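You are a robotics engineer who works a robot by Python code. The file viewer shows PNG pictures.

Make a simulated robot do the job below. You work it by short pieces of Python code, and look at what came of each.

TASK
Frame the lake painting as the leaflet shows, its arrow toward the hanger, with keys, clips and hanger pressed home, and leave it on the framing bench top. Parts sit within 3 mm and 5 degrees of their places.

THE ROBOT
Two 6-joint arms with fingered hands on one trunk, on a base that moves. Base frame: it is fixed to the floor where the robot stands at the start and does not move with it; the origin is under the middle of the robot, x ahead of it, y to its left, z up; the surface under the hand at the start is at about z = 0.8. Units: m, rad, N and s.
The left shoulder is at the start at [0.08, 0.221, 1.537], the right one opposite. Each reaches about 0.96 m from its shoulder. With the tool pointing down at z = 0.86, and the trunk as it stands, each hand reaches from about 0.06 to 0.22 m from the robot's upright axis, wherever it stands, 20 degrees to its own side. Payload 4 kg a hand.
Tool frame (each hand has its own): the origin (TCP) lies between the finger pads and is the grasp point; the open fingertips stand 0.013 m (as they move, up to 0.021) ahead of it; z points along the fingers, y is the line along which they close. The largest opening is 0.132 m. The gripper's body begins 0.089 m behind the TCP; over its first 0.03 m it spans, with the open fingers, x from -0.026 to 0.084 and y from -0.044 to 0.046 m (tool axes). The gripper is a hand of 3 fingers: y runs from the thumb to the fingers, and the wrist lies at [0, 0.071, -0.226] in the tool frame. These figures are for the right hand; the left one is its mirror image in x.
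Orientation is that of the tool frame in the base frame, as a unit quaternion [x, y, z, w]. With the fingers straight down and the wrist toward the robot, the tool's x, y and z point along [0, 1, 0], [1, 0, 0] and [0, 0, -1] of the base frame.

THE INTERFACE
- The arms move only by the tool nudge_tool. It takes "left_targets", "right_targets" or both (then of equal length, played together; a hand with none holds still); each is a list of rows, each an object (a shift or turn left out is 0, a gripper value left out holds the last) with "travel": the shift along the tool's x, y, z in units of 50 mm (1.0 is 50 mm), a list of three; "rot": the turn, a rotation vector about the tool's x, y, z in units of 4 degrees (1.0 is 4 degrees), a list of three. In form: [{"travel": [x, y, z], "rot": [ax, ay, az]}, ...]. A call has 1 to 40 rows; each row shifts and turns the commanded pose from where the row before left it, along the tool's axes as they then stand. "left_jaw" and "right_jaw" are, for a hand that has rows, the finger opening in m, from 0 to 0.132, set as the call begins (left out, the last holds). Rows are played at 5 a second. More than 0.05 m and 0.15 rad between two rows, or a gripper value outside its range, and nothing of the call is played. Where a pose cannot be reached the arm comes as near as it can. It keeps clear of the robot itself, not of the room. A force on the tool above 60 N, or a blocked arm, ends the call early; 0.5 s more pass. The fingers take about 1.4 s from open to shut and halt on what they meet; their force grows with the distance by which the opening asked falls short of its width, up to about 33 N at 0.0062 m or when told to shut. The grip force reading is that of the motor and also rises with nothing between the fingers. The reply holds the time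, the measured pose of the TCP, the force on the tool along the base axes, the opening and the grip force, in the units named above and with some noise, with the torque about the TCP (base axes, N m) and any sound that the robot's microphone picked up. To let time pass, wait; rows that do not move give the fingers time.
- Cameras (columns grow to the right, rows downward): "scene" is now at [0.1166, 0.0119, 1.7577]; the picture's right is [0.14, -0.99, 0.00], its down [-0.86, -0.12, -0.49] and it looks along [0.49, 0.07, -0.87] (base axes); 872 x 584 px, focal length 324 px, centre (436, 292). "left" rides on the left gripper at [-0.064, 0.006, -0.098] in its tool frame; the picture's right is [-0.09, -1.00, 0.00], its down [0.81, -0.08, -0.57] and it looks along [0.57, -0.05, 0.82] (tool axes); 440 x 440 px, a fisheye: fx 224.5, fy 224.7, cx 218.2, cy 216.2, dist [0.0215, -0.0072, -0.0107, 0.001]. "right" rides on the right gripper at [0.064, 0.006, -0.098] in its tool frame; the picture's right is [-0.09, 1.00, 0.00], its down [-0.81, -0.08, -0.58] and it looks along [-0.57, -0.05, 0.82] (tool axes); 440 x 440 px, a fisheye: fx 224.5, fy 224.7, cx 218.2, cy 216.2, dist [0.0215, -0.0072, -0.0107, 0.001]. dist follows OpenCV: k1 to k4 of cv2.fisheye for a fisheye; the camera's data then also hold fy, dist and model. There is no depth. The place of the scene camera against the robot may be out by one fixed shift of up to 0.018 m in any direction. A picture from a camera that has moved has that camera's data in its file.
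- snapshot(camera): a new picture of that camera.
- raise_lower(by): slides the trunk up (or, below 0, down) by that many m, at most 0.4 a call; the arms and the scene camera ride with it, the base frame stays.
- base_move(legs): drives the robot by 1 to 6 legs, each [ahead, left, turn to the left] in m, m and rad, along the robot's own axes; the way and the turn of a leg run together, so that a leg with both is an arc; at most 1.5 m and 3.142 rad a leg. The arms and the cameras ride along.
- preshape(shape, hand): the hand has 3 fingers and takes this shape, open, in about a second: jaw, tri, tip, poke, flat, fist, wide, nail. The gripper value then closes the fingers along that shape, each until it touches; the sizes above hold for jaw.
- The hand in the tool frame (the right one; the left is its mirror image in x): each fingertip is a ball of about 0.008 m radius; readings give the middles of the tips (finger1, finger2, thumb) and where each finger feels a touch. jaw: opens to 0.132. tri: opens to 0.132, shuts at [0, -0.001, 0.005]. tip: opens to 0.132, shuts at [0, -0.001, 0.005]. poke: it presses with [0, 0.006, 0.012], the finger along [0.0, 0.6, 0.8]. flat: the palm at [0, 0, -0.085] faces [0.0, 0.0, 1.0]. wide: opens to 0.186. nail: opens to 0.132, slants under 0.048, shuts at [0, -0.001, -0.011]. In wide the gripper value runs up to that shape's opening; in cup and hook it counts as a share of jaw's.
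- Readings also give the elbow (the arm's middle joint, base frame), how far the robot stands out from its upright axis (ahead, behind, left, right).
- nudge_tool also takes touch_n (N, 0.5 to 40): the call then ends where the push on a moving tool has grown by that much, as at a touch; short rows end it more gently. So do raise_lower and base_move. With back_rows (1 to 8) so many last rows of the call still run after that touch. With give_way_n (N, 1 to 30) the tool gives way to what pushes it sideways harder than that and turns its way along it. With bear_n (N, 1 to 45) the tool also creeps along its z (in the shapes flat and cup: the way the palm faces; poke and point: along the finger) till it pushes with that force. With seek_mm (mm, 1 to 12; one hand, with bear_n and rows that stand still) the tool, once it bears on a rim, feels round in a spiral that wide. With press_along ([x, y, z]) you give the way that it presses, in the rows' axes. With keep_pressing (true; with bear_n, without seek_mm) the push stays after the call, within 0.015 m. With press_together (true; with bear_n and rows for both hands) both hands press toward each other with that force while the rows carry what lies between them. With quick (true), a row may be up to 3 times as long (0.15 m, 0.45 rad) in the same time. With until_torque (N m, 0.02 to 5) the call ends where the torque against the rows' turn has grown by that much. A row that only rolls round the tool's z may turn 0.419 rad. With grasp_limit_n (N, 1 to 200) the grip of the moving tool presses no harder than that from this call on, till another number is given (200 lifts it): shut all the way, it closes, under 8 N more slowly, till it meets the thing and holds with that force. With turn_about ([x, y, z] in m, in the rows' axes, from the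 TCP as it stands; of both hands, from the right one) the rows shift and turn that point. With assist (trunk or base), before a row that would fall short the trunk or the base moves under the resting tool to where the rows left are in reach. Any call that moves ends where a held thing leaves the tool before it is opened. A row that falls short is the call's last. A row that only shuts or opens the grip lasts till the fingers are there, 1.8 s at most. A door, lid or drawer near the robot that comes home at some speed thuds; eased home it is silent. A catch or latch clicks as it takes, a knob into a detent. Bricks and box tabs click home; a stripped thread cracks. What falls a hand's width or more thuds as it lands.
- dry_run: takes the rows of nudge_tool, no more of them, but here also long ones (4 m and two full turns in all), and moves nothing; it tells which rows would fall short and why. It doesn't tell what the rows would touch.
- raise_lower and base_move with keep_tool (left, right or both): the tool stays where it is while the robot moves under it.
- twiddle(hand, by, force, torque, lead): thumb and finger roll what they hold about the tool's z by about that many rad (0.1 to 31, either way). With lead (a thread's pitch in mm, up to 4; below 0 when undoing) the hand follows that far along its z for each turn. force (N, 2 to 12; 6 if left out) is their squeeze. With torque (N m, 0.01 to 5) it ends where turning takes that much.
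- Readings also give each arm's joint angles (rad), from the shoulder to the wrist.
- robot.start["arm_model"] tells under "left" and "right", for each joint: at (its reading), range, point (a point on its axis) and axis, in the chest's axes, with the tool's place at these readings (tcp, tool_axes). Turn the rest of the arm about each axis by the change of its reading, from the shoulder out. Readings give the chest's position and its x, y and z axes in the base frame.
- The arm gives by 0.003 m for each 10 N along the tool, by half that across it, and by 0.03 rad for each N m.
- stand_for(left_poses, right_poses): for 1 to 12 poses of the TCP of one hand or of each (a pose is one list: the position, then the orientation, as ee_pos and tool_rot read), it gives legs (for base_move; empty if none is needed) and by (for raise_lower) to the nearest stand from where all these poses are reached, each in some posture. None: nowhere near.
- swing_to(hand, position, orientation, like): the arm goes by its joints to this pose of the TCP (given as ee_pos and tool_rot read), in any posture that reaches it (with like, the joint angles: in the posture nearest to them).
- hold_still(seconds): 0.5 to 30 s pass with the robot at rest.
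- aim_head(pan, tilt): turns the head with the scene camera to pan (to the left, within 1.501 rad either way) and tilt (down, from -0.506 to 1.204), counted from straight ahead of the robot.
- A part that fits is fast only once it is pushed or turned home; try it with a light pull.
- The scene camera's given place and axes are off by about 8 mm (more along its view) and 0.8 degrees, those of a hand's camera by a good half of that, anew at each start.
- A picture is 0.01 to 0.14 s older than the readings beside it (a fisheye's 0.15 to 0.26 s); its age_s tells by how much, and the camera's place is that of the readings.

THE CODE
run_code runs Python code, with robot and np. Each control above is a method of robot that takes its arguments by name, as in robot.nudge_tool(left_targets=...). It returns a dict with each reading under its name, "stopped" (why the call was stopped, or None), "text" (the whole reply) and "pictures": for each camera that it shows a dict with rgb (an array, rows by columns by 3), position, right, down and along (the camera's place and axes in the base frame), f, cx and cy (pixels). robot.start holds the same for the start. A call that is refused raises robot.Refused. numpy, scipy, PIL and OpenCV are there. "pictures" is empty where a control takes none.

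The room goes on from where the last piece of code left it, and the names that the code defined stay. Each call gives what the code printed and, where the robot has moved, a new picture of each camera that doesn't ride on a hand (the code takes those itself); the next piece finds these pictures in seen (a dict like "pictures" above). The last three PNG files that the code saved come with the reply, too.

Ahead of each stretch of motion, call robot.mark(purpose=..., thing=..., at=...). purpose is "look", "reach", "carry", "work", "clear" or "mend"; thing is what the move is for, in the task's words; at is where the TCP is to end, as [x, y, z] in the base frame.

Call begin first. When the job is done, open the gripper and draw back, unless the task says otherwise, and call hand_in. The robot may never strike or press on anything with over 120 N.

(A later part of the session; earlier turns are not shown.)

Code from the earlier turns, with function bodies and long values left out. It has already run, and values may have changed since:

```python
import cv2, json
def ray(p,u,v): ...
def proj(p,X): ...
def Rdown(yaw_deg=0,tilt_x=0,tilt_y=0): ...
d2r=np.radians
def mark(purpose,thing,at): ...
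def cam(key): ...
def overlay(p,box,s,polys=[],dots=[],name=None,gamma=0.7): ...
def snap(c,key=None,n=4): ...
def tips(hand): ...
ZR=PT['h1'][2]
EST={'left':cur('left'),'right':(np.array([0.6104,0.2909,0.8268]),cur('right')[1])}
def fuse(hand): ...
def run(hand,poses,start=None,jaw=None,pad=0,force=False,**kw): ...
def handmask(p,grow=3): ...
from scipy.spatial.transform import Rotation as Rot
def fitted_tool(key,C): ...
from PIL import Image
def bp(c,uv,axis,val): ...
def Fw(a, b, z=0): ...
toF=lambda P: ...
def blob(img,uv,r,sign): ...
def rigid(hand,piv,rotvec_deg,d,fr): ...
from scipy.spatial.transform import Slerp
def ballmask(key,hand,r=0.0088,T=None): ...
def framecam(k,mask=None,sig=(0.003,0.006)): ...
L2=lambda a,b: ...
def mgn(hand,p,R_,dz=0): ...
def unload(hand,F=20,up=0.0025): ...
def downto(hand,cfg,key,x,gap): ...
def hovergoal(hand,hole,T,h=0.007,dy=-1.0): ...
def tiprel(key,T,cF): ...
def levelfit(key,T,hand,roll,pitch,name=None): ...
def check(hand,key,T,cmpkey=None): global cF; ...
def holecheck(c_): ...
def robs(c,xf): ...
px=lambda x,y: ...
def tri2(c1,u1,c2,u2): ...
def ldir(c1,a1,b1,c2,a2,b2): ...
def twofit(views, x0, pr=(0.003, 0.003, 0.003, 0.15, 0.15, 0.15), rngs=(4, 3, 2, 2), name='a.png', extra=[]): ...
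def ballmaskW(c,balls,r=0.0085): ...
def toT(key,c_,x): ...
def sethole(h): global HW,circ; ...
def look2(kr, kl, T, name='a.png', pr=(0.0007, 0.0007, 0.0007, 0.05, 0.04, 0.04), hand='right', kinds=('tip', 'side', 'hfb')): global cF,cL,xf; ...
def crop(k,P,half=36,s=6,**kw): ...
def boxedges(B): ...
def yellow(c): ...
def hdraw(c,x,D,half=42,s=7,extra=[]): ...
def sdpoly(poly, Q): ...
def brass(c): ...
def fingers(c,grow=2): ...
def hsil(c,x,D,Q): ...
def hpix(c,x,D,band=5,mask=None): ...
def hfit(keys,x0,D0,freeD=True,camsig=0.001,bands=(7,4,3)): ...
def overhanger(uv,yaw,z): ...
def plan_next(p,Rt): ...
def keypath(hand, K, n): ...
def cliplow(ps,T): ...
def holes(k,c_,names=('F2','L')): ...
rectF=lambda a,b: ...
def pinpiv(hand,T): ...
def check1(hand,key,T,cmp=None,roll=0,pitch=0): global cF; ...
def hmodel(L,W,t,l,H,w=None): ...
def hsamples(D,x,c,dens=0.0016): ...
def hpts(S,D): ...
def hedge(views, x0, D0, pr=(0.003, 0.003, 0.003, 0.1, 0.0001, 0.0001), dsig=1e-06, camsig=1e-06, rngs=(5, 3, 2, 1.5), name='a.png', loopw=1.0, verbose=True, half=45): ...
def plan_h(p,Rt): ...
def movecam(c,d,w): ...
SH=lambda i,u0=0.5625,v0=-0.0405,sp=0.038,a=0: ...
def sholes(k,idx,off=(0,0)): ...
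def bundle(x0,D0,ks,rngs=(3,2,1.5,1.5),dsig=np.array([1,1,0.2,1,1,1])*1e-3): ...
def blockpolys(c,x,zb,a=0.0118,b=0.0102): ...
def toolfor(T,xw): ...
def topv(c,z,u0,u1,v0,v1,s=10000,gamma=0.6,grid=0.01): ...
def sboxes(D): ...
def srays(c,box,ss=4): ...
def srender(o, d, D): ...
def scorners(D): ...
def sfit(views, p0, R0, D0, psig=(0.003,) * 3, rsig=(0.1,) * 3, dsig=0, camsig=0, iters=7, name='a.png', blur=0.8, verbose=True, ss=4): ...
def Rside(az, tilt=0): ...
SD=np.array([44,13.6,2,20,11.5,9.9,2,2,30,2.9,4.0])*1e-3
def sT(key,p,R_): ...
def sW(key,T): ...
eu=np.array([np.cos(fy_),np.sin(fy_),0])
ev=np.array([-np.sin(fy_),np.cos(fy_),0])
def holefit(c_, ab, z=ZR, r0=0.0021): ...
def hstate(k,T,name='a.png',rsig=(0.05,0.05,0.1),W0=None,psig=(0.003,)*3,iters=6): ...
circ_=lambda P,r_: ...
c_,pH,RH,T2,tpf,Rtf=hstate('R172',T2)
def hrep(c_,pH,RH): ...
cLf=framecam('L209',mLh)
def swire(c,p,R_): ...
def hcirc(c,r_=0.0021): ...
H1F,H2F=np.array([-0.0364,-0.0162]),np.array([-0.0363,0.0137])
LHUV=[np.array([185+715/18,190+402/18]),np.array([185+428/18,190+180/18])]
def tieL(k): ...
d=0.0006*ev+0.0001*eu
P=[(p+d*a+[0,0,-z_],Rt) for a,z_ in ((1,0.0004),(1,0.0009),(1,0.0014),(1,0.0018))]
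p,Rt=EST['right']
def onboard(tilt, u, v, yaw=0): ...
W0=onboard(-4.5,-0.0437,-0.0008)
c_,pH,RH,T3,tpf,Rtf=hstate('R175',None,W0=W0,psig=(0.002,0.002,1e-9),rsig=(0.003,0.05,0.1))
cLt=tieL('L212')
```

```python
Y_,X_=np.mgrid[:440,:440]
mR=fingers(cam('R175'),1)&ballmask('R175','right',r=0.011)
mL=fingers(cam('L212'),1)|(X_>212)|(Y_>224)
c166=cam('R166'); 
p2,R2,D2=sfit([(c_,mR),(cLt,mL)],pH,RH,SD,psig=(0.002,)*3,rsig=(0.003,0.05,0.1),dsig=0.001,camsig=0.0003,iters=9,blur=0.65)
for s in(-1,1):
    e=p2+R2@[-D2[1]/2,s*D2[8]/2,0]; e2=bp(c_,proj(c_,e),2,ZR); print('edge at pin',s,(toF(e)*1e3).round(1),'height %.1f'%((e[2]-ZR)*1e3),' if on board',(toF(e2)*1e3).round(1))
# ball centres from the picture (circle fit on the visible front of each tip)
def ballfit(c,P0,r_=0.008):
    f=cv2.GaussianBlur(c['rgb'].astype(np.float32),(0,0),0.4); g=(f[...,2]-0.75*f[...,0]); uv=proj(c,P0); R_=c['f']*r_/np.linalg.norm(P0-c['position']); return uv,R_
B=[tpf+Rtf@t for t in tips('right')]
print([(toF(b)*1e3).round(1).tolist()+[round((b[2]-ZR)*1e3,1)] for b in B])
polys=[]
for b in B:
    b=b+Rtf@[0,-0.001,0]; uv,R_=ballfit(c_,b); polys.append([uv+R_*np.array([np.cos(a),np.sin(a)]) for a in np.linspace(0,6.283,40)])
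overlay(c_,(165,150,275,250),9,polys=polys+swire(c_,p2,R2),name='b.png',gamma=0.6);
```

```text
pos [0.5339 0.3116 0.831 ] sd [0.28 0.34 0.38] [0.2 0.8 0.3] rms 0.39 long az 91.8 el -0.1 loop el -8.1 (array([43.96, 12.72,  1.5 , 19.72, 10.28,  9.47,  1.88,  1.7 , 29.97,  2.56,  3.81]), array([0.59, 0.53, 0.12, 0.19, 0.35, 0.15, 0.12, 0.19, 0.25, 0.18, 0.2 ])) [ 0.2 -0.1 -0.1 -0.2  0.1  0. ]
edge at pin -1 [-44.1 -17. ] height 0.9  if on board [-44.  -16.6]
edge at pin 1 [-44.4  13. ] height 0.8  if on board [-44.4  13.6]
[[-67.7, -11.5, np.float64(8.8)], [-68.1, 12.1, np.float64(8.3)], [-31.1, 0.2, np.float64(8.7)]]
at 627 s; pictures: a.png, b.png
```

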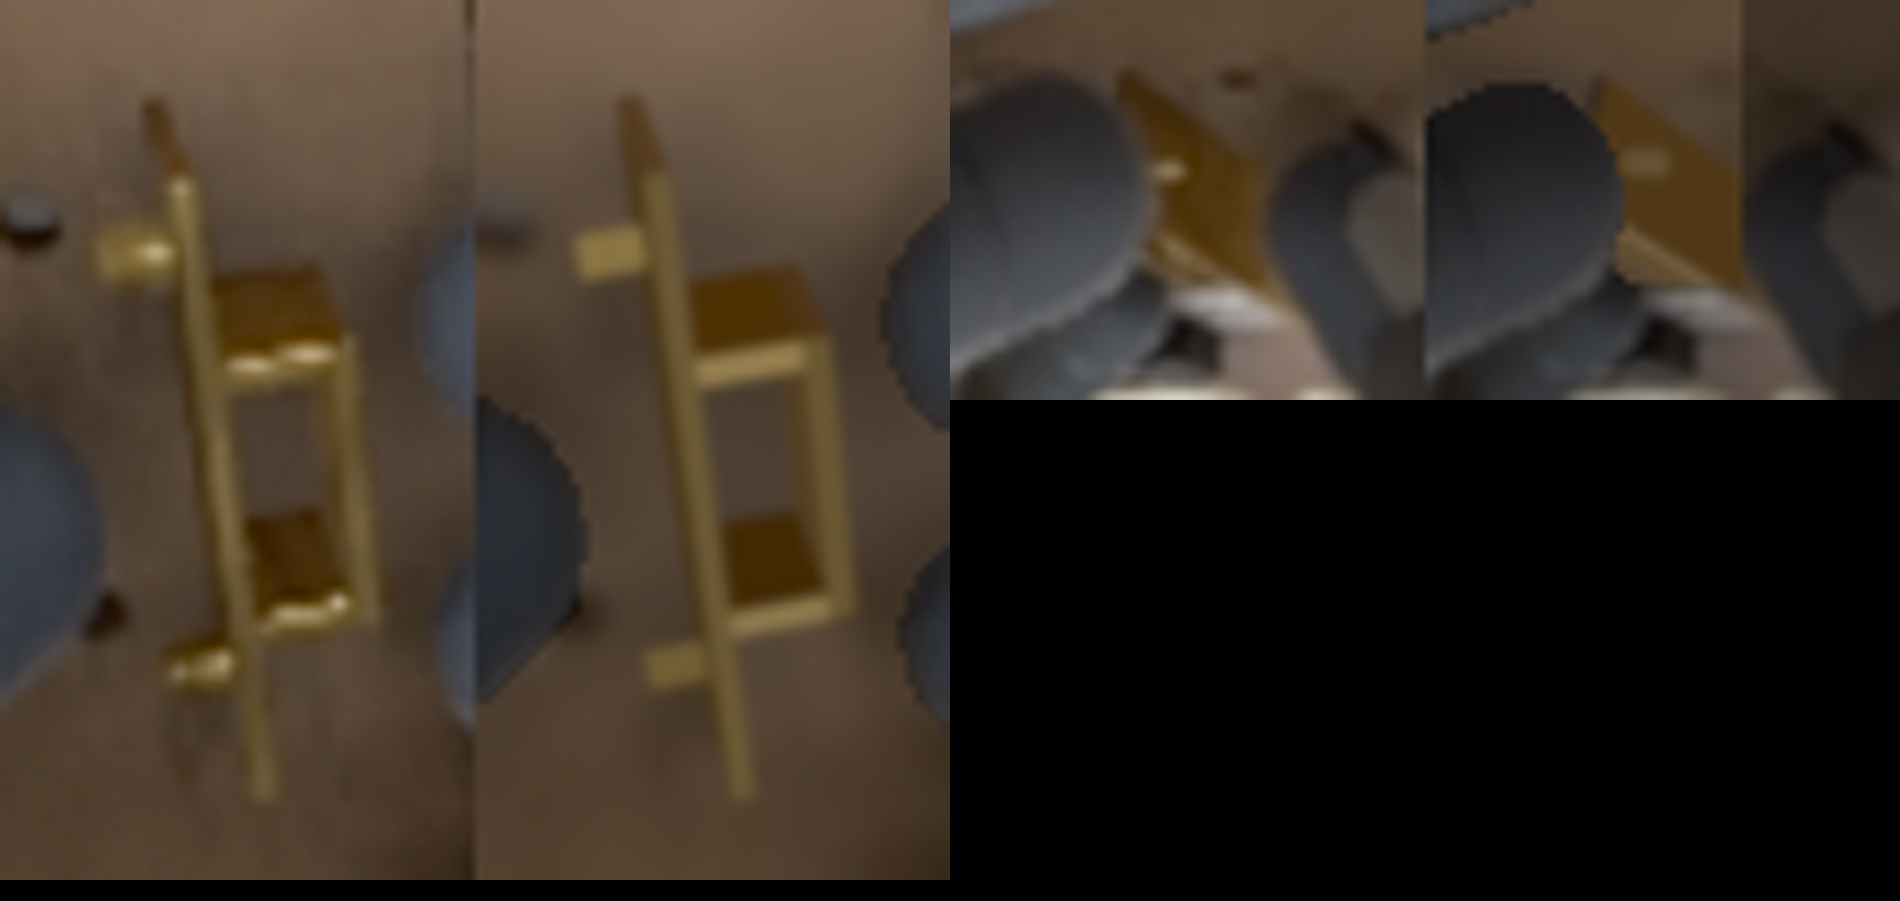

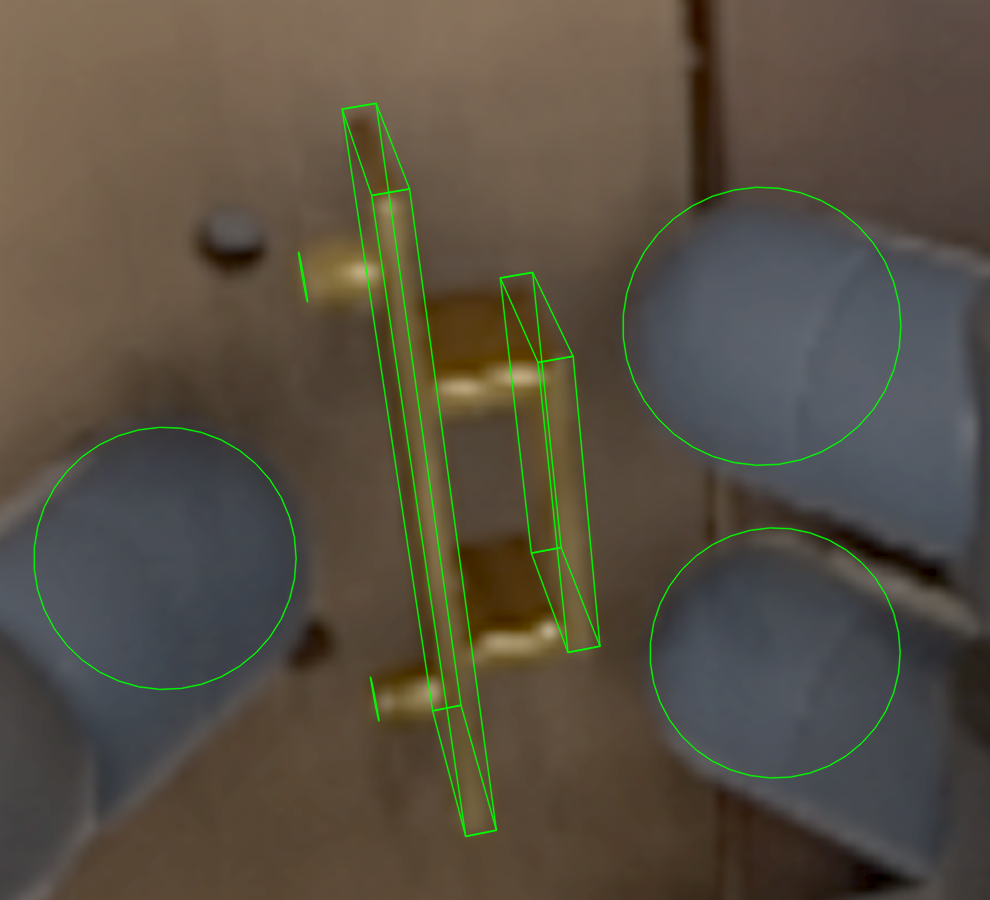

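```python
SD=np.array([44,12.9,1.55,19.8,10.5,9.5,1.9,1.7,30,2.7,3.9])*1e-3
p,Rt=EST['right']; print(p,fuse('right')[0])
piv=p+Rt@[0,0.01,0.005]
P=rigid('right',piv,[0,0,-0.9],0.0047*eu-0.0012*ev+[0,0,0.0003],[(0.4,0.4),(0.7,0.7),(0.88,0.9),(1,1)])
r=run('right',P,pad=3)
snap('right','R176',6); snap('left','L213',6)
c_,pH,RH,T3,tpf,Rtf=hstate('R176',None,W0=(p2,R2),psig=(0.002,0.002,0.0003),rsig=(0.003,0.08,0.1))
hrep(c_,pH,RH)
B=[tpf+Rtf@t for t in tips('right')]
print([(toF(b)*1e3).round(1).tolist()+[round((b[2]-ZR)*1e3,1)] for b in B])
cLt=tieL('L213')
Image.fromarray(np.hstack([overlay(c_,(170,155,250,235),900/80,polys=swire(c_,pH,RH)+hcirc(c_),gamma=0.6),overlay(cLt,(185,190,235,240),18,polys=swire(cLt,pH,RH)+hcirc(cLt),gamma=0.6)])).save('b.png')
```

```text
[0.5324 0.3106 0.8386] [0.5324 0.3103 0.8385]
t 628.9 stopped None rows 7 margin 0.299
right pos [0.538  0.3109 0.8398] yaw 179.39 z [-0.0333 -0.0107 -0.9994] F [-0.2 -0.6  0.2] T [-0.05 -0.03  0.01] w 0.0183 g 0.0 q [-0.92  0.19  1.04 -0.68 -0.92 -1.88]
   fused [0.5378 0.3102 0.839 ] err mm [0.7 0.9 0.2] deg [-0.11  0.15 -0.04]
pos [0.5351 0.3115 0.8311] sd [0.06 0.16 0.25] [0.2 0.5 0.3] rms 0.37 long az 91.0 el 0.1 loop el -4.1  
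tool [0.5343 0.3128 0.8372] yaw 179.98 [-0.028 -0.004 -1.   ] cam shift [-2.9  2.6 -1.4] in tool [ 1.2 -0.9  6.1]
H1 [-36.22 -16.4 ] r 2.23
edge at pin -1 [-43.6 -17.1] height 0.8  if on board [-43.5 -16.8]
edge at pin 1 [-43.5  12.9] height 0.8  if on board [-43.5  13.5]
[[-62.6, -12.3, np.float64(8.8)], [-62.6, 11.3, np.float64(8.2)], [-25.8, -1.2, np.float64(8.5)]]
at 629 s; pictures: scene, a.png, b.png
```

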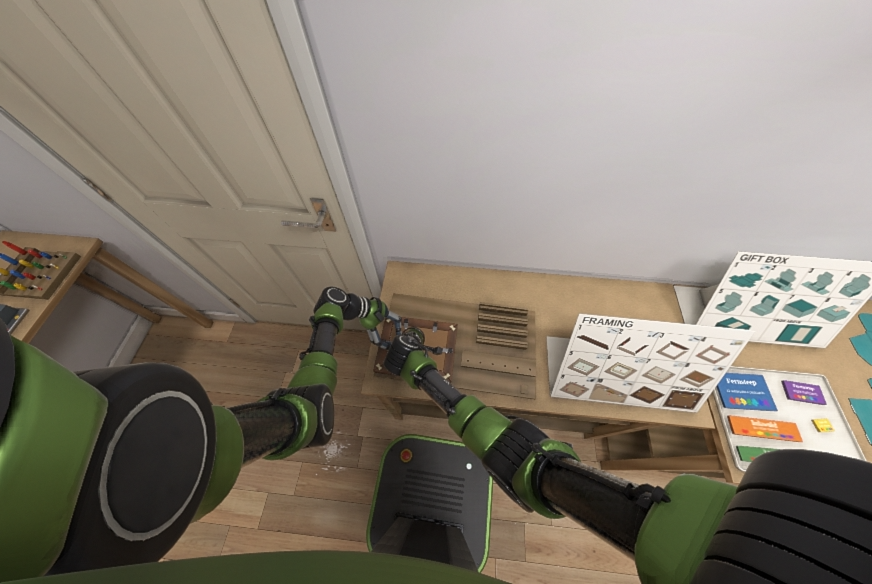

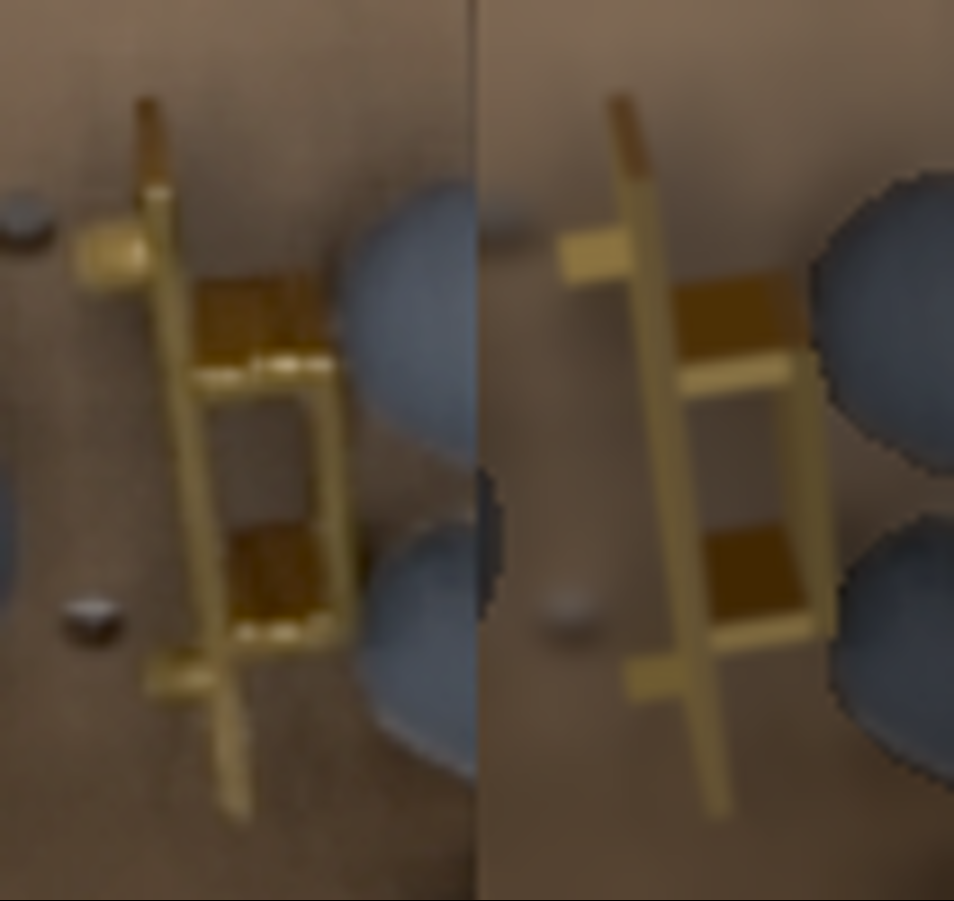

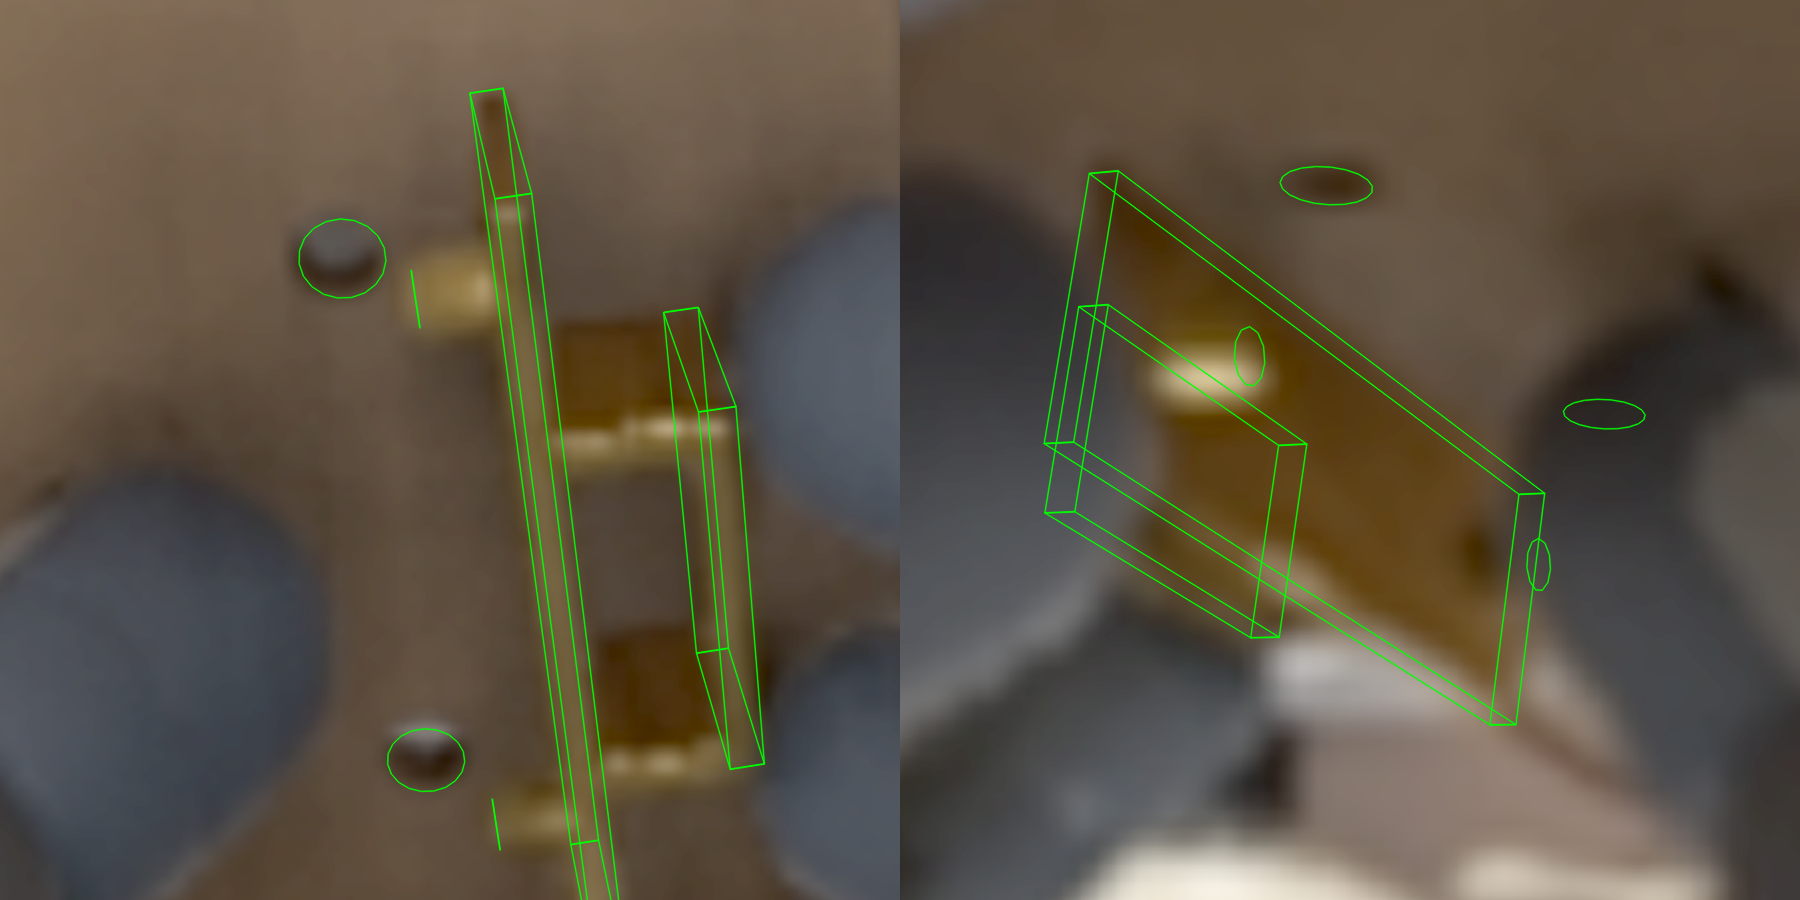

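```python
p,Rt=EST['right']
P=[]
for th in (-1,4,9.5,15,20.5,25.5,30,33.5):
    s_=10.3-0.8*(th+4)/38; t_=d2r(th); cx=-17.3*np.cos(t_)+s_*np.sin(t_)+18.0; cz=17.3*np.sin(t_)+s_*np.cos(t_)-9.07
    P.append((p+cx*1e-3*eu+[0,0,cz*1e-3],Rt))
print([((q[0]-p)*1e3).round(1).tolist() for q in P])
mark('work','hanger',P[-1][0])
r=run('right',P,pad=3)
snap('right','R177',6); snap('left','L214',6)
cLt=tieL('L214')
Image.fromarray(np.hstack([overlay(cam('R177'),(175,140,275,240),9,gamma=0.6),overlay(cLt,(180,185,240,245),15,polys=hcirc(cLt),gamma=0.6)])).save('b.png')
```

```text
[[0.5, 0.0, 0.9], [1.4, 0.0, 2.2], [2.6, 0.1, 3.7], [3.9, 0.1, 5.0], [5.2, 0.1, 6.2], [6.6, 0.1, 7.1], [7.8, 0.2, 7.9], [8.8, 0.2, 8.4]]
t 631.2 stopped None rows 11 margin 0.299
right pos [0.546  0.3103 0.8469] yaw 179.39 z [-0.0333 -0.0107 -0.9994] F [ 0.5 -0.5  0.2] T [ 0.01 -0.02  0.  ] w 0.0183 g 0.1 q [-0.9   0.2   1.06 -0.66 -0.93 -1.92]
   fused [0.5457 0.3098 0.8464] err mm [-0.3  0.3 -0.9] deg [-0.05 -0.01 -0.02]
at 631 s; pictures: scene, b.png
```

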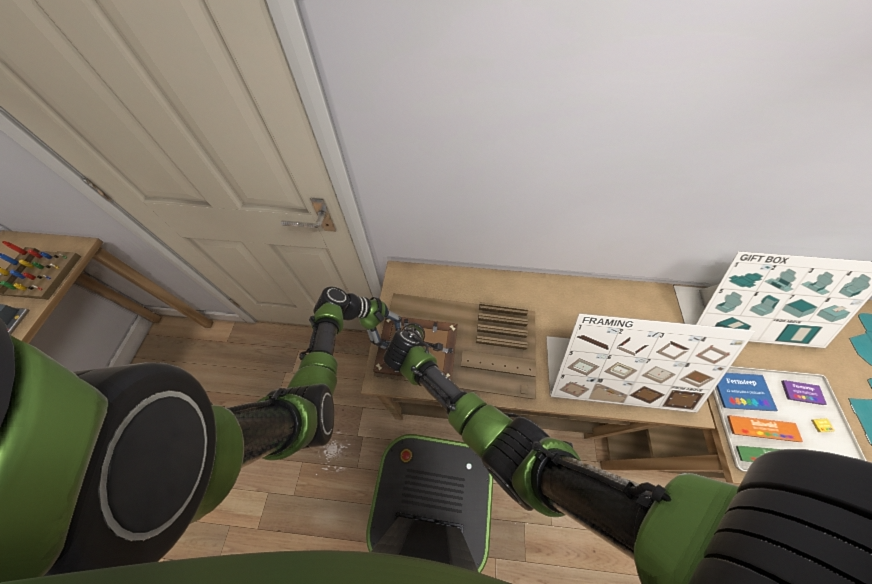

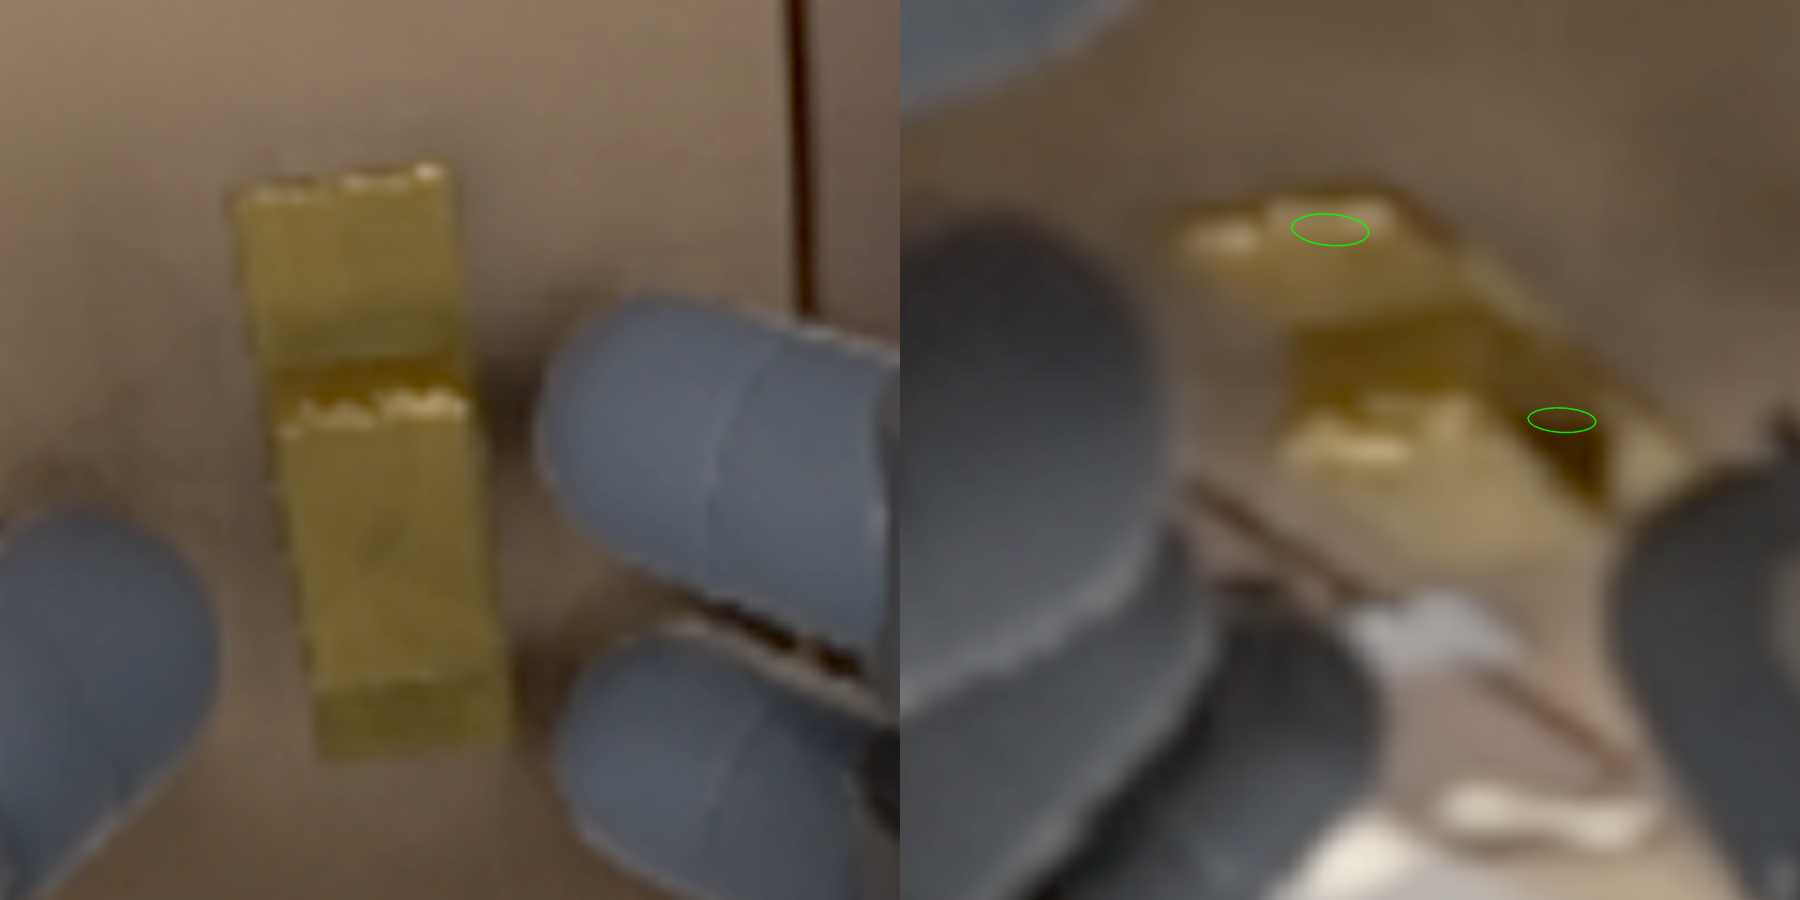

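```python
W0=(Fw(-0.0363,-0.0014,ZR+0.001),Rside(91.0,90))
c_,pH,RH,T3,tpf,Rtf=hstate('R177',None,W0=W0,psig=(0.002,0.002,0.002),rsig=(0.02,0.1,0.05),name=None)
mR=fingers(cam('R177'),1)&ballmask('R177','right',r=0.011); mL=fingers(cam('L214'),1)&((X_<200)|(Y_>222)|(X_>226))
p2,R2,_=sfit([(c_,mR),(cLt,mL)],pH,RH,SD,psig=(0.002,)*3,rsig=(0.05,0.1,0.05),camsig=0.0003,iters=8,blur=0.65)
print('F',(toF(p2)*1e3).round(1),'height %.1f'%((p2[2]-ZR)*1e3),'loop dir',R2[:,2].round(3))
B=[tpf+Rtf@t for t in tips('right')]
print([(toF(b)*1e3).round(1).tolist()+[round((b[2]-ZR)*1e3,1)] for b in B])
Image.fromarray(np.hstack([overlay(c_,(175,140,275,240),9,polys=swire(c_,p2,R2)+hcirc(c_),gamma=0.6),overlay(cLt,(180,185,240,245),15,polys=swire(cLt,p2,R2)+hcirc(cLt),gamma=0.6)])).save('b.png')
```

```text
pos [0.543  0.3138 0.8222] sd [0.09 0.34 0.62] [0.6 1.7 0.4] rms 0.43 long az 91.1 el -1.7 loop el 86.5  
tool [0.5424 0.3131 0.8457] yaw 179.93 [-0.029 -0.004 -1.   ] cam shift [-2.5  2.9 -0.7] in tool [-0.9 -1.3 23.4]
pos [0.5429 0.3128 0.8243] sd [0.25 0.3  0.29] [0.4 1.1 0.4] rms 0.46 long az 91.4 el -2.4 loop el 87.6  [ 0.1 -0.1  0.1 -0.1  0.1 -0.2]
F [-36.1  -1. ] height 0.5 loop dir [0.008 0.042 0.999]
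[[-54.5, -12.1, np.float64(17.3)], [-54.5, 11.5, np.float64(16.7)], [-17.7, -1.1, np.float64(17.0)]]
at 631 s; pictures: a.png, b.png
```

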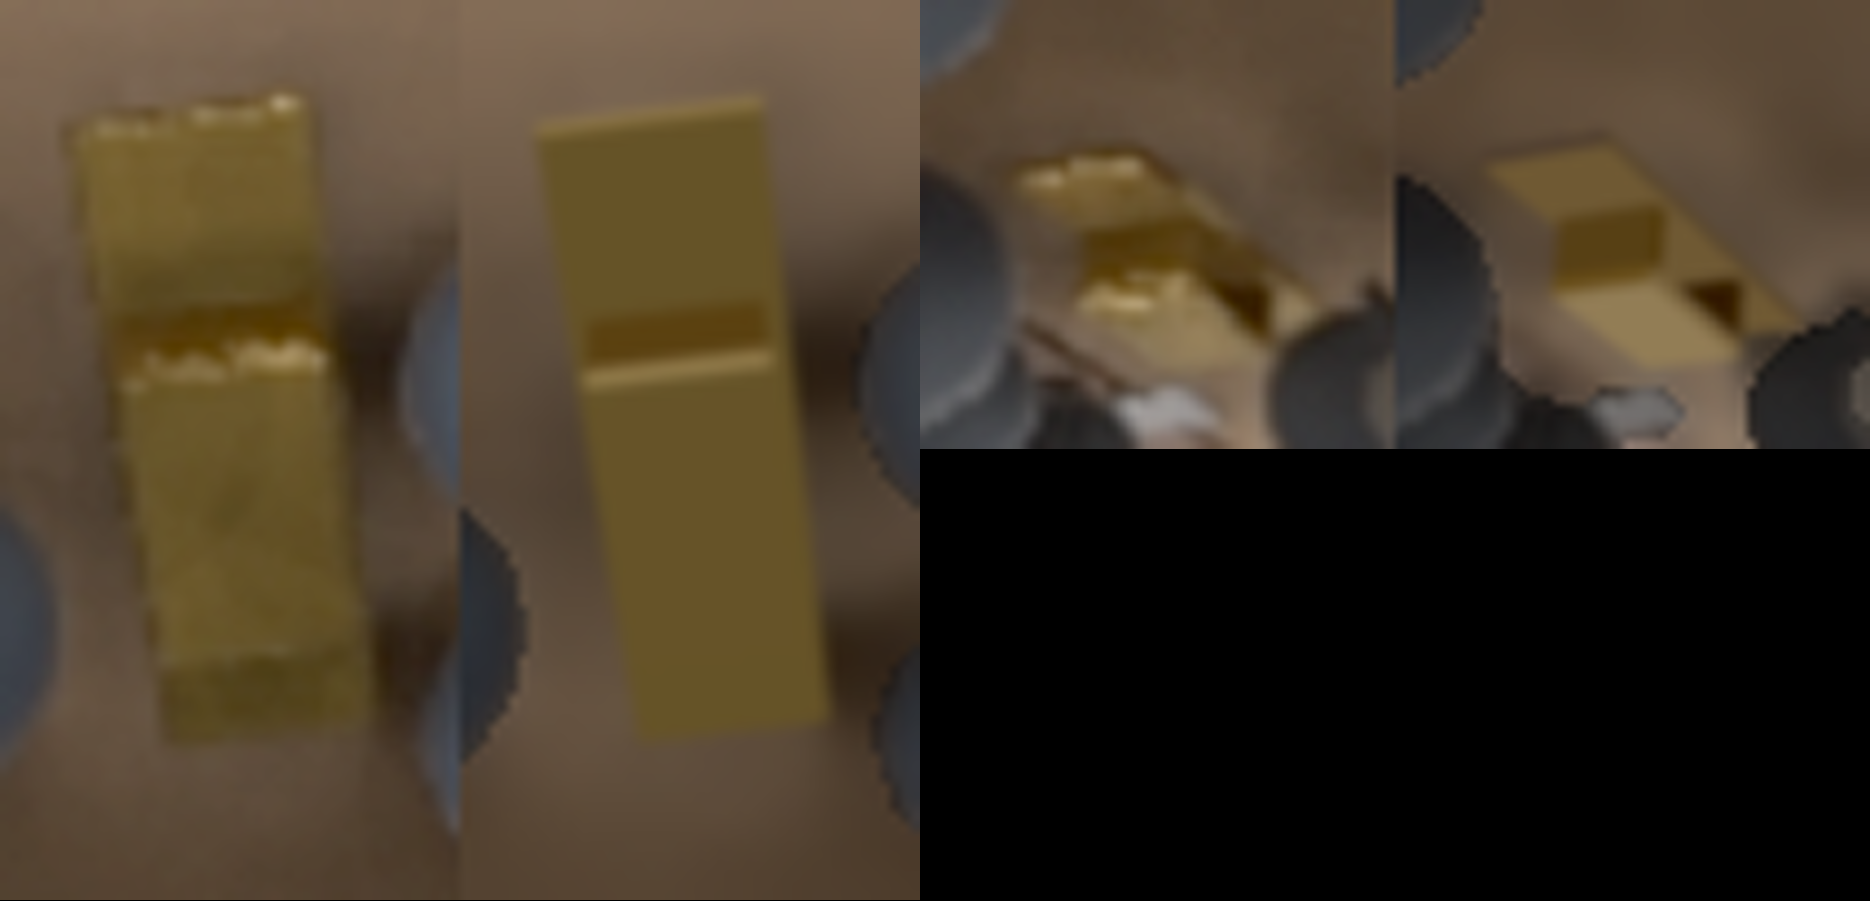

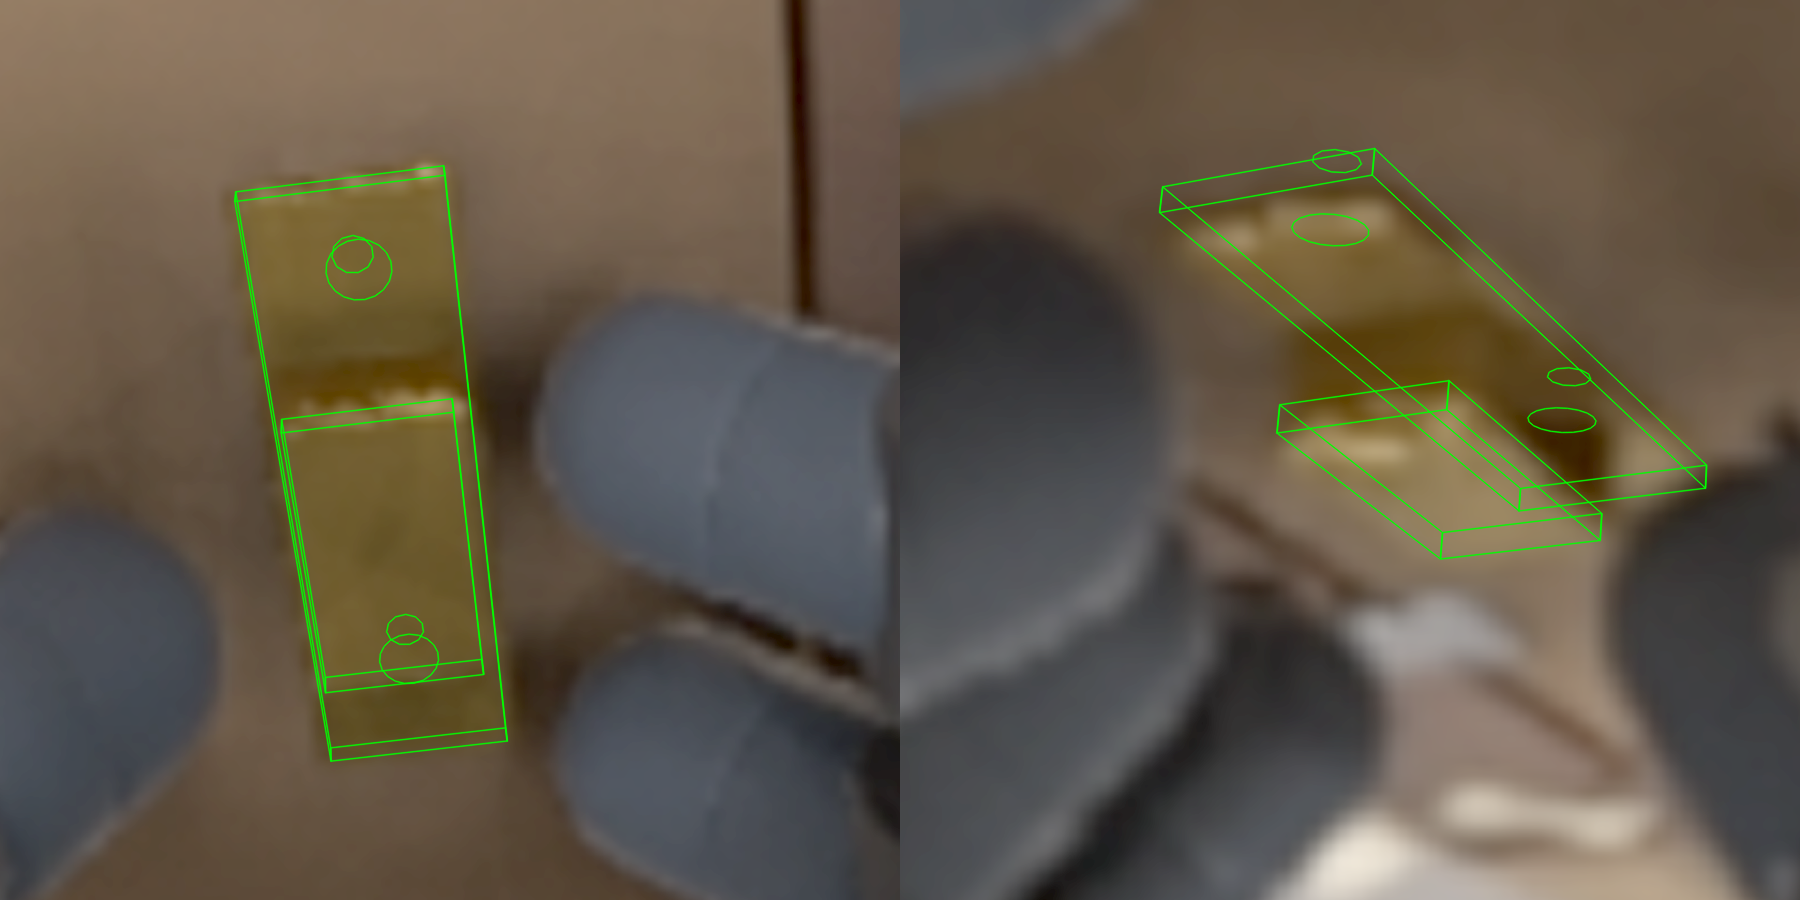

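```python
p,Rt=EST['right']; p=0.5*(p+fuse('right')[0]); EST['right']=(p,Rt)
Rg=Rdown(180.2,-0.5); sl=Slerp([0,1],Rot.from_matrix([Rt,Rg]))
q1=p+0.002*eu-0.0004*ev+[0,0,0.0052]; q2=p+0.0058*eu-0.0008*ev+[0,0,0.0052]
mark('work','hanger',q2-[0,0,0.005])
r=run('right',[(p+0.0005*eu+[0,0,0.003],sl(0.2).as_matrix()),(q1,sl(0.5).as_matrix())])
r=run('right',[((q1+q2)/2,sl(0.8).as_matrix()),(q2,Rg)],jaw=0.0,pad=3,grasp_limit_n=30)
snap('right','R178',4); snap('left','L215',4)
c_=framecam('R178',handmask(cam('R178'))|ballmask('R178','right',r=0.022)); tpf,Rtf=fitted_tool('R178',{'R178':c_})
B=[tpf+Rtf@t for t in tips('right')]; print(tips('right'))
print([(toF(b)*1e3).round(1).tolist()+[round((b[2]-ZR)*1e3,1)] for b in B])
cLt=tieL('L215')
Image.fromarray(np.hstack([overlay(c_,(175,140,275,240),9,gamma=0.6),overlay(cLt,(180,185,250,255),900/70,gamma=0.6)[:900,:900]])).save('b.png')
```

```text
t 632.1 stopped None rows 2 margin 0.322
right pos [0.5473 0.3105 0.8534] yaw 179.72 z [-0.0184 -0.0003 -0.9998] F [0.4 0.1 0. ] T [ 0.01 -0.02  0.  ] w 0.0183 g 0.1 q [-0.9   0.18  1.1  -0.66 -0.93 -1.93]
   fused [0.5476 0.3098 0.8525] err mm [-0.3  0.5  0.5] deg [ 0.21 -0.11 -0.03]
t 633.7 stopped None rows 5 margin 0.332
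right pos [0.5518 0.3092 0.8534] yaw -179.79 z [-0.0128 -0.0007 -0.9999] F [ 0.2 -0.  -0.5] T [0.01 0.02 0.  ] w 0.0 g 30.0 q [-0.9   0.18  1.1  -0.67 -0.92 -1.94]
   fused [0.5517 0.3087 0.8526] err mm [ 0.1 -0.3  0.6] deg [-0.08  0.19 -0.02]
[[ 0.0117  0.0017  0.0021]
 [-0.0118 -0.0008  0.0024]
 [ 0.0007  0.0018  0.0005]]
[[-32.8, -13.2, np.float64(25.1)], [-30.2, 10.3, np.float64(24.9)], [-32.9, -2.2, np.float64(26.8)]]
at 634 s; pictures: scene, b.png
```

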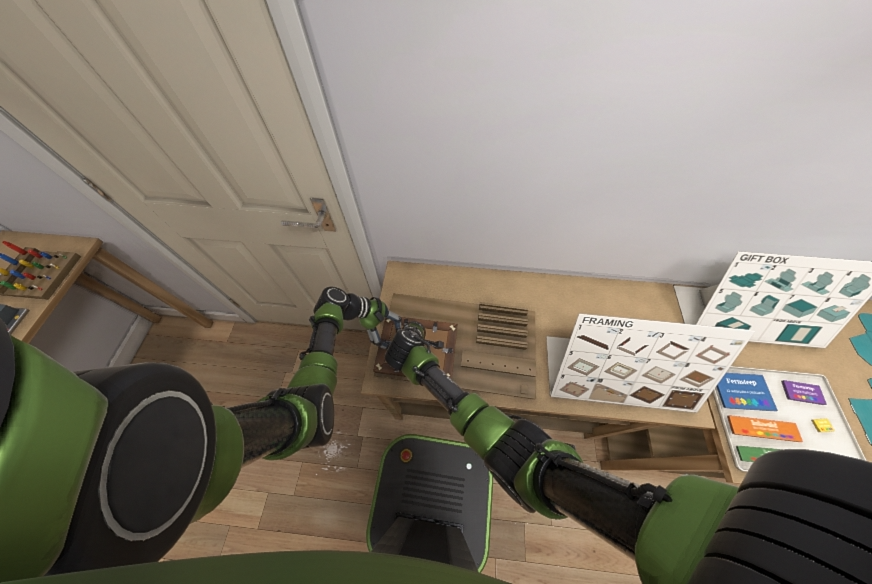

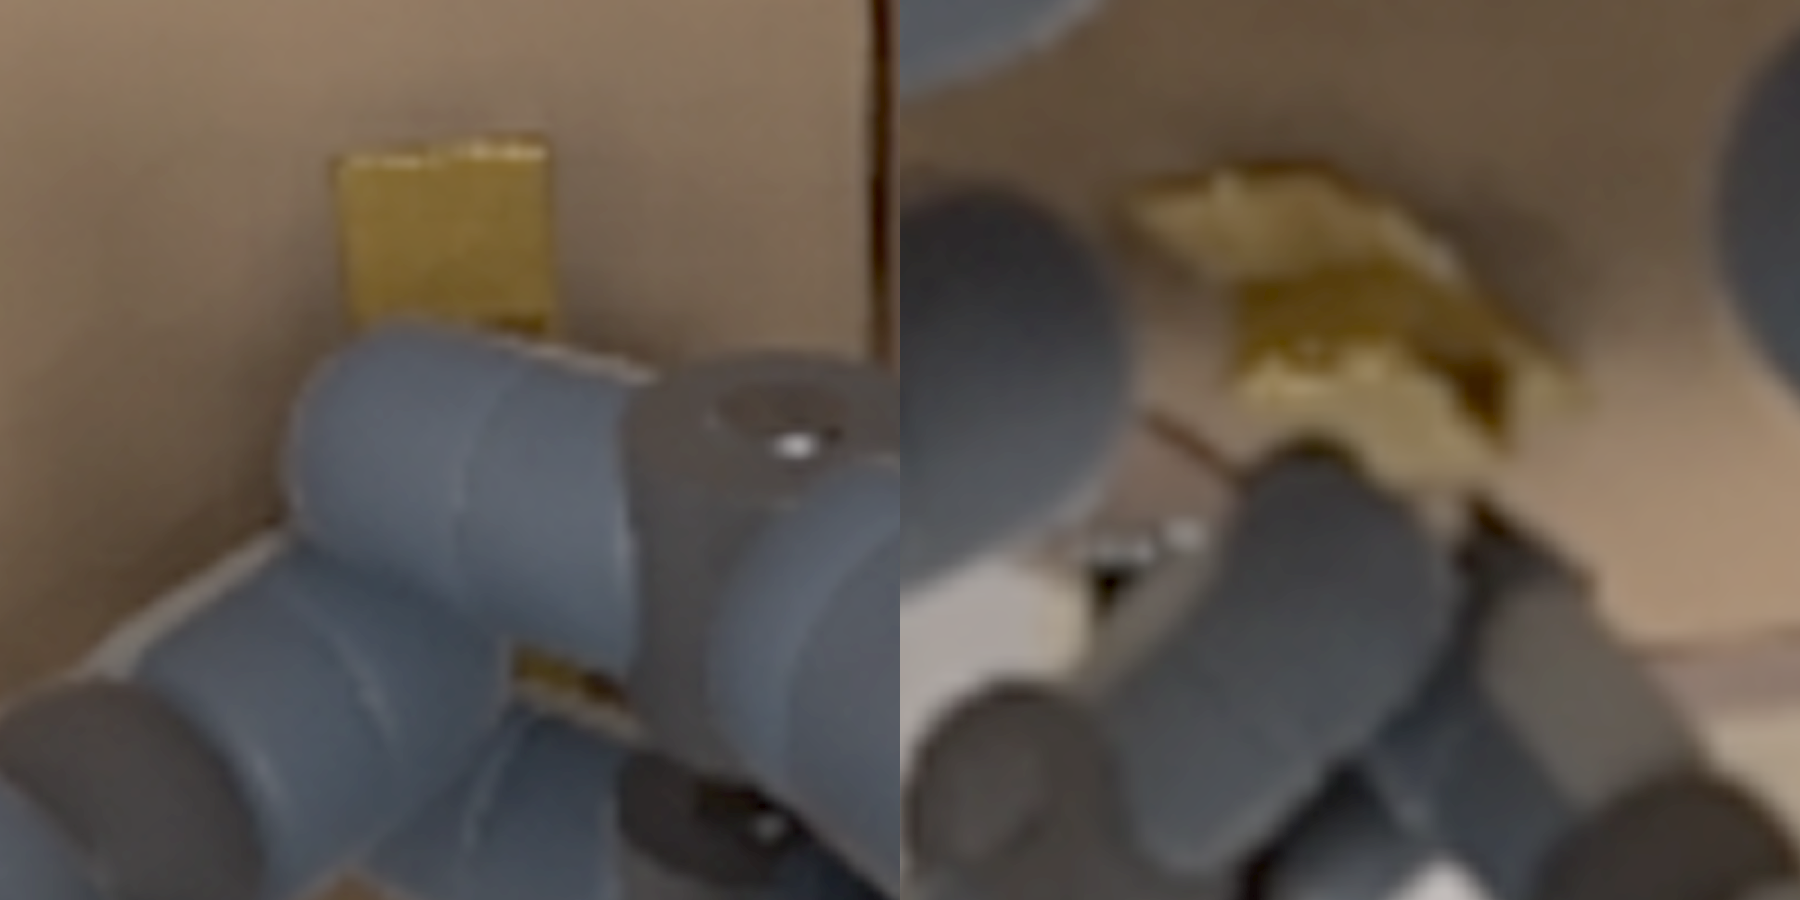

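```python
p,Rt=EST['right']
d=-0.0048*eu+0.0002*ev
P=[(p+d*a+[0,0,-z_],Rt) for a,z_ in ((0.5,0.001),(0.9,0.0024),(1,0.0036),(1,0.0046),(1,0.0056),(1,0.0066),(1,0.0076))]
r=run('right',P,pad=1,touch_n=2.5)
snap('right','R179',4); snap('left','L216',4)
c_=framecam('R179',handmask(cam('R179'))|ballmask('R179','right',r=0.022)); tpf,Rtf=fitted_tool('R179',{'R179':c_})
B=[tpf+Rtf@t for t in tips('right')]; print(tips('right'))
print([(toF(b)*1e3).round(1).tolist()+[round((b[2]-ZR)*1e3,1)] for b in B])
cLt=tieL('L216')
Image.fromarray(np.hstack([overlay(c_,(175,140,275,240),9,gamma=0.6),overlay(cLt,(180,185,250,255),900/70,gamma=0.6)[:900,:900]])).save('b.png')
```

```text
t 635.8 stopped None rows 8 margin 0.312
right pos [0.5479 0.3103 0.8465] yaw -179.71 z [-0.01   -0.0009 -0.9999] F [-0.4 -0.2  1.2] T [-0.03  0.01 -0.02] w 0.0 g 29.9 q [-0.9   0.18  1.07 -0.68 -0.91 -1.91]
   fused [0.5476 0.3095 0.8453] err mm [0.8 0.4 0.9] deg [ 0.   -0.04  0.  ]
[[ 0.0117  0.0017  0.0021]
 [-0.0118 -0.0008  0.0024]
 [ 0.0007  0.0018  0.0005]]
[[-37.1, -12.9, np.float64(18.1)], [-34.5, 10.6, np.float64(17.9)], [-37.1, -1.9, np.float64(19.8)]]
at 640 s; pictures: scene, b.png
```

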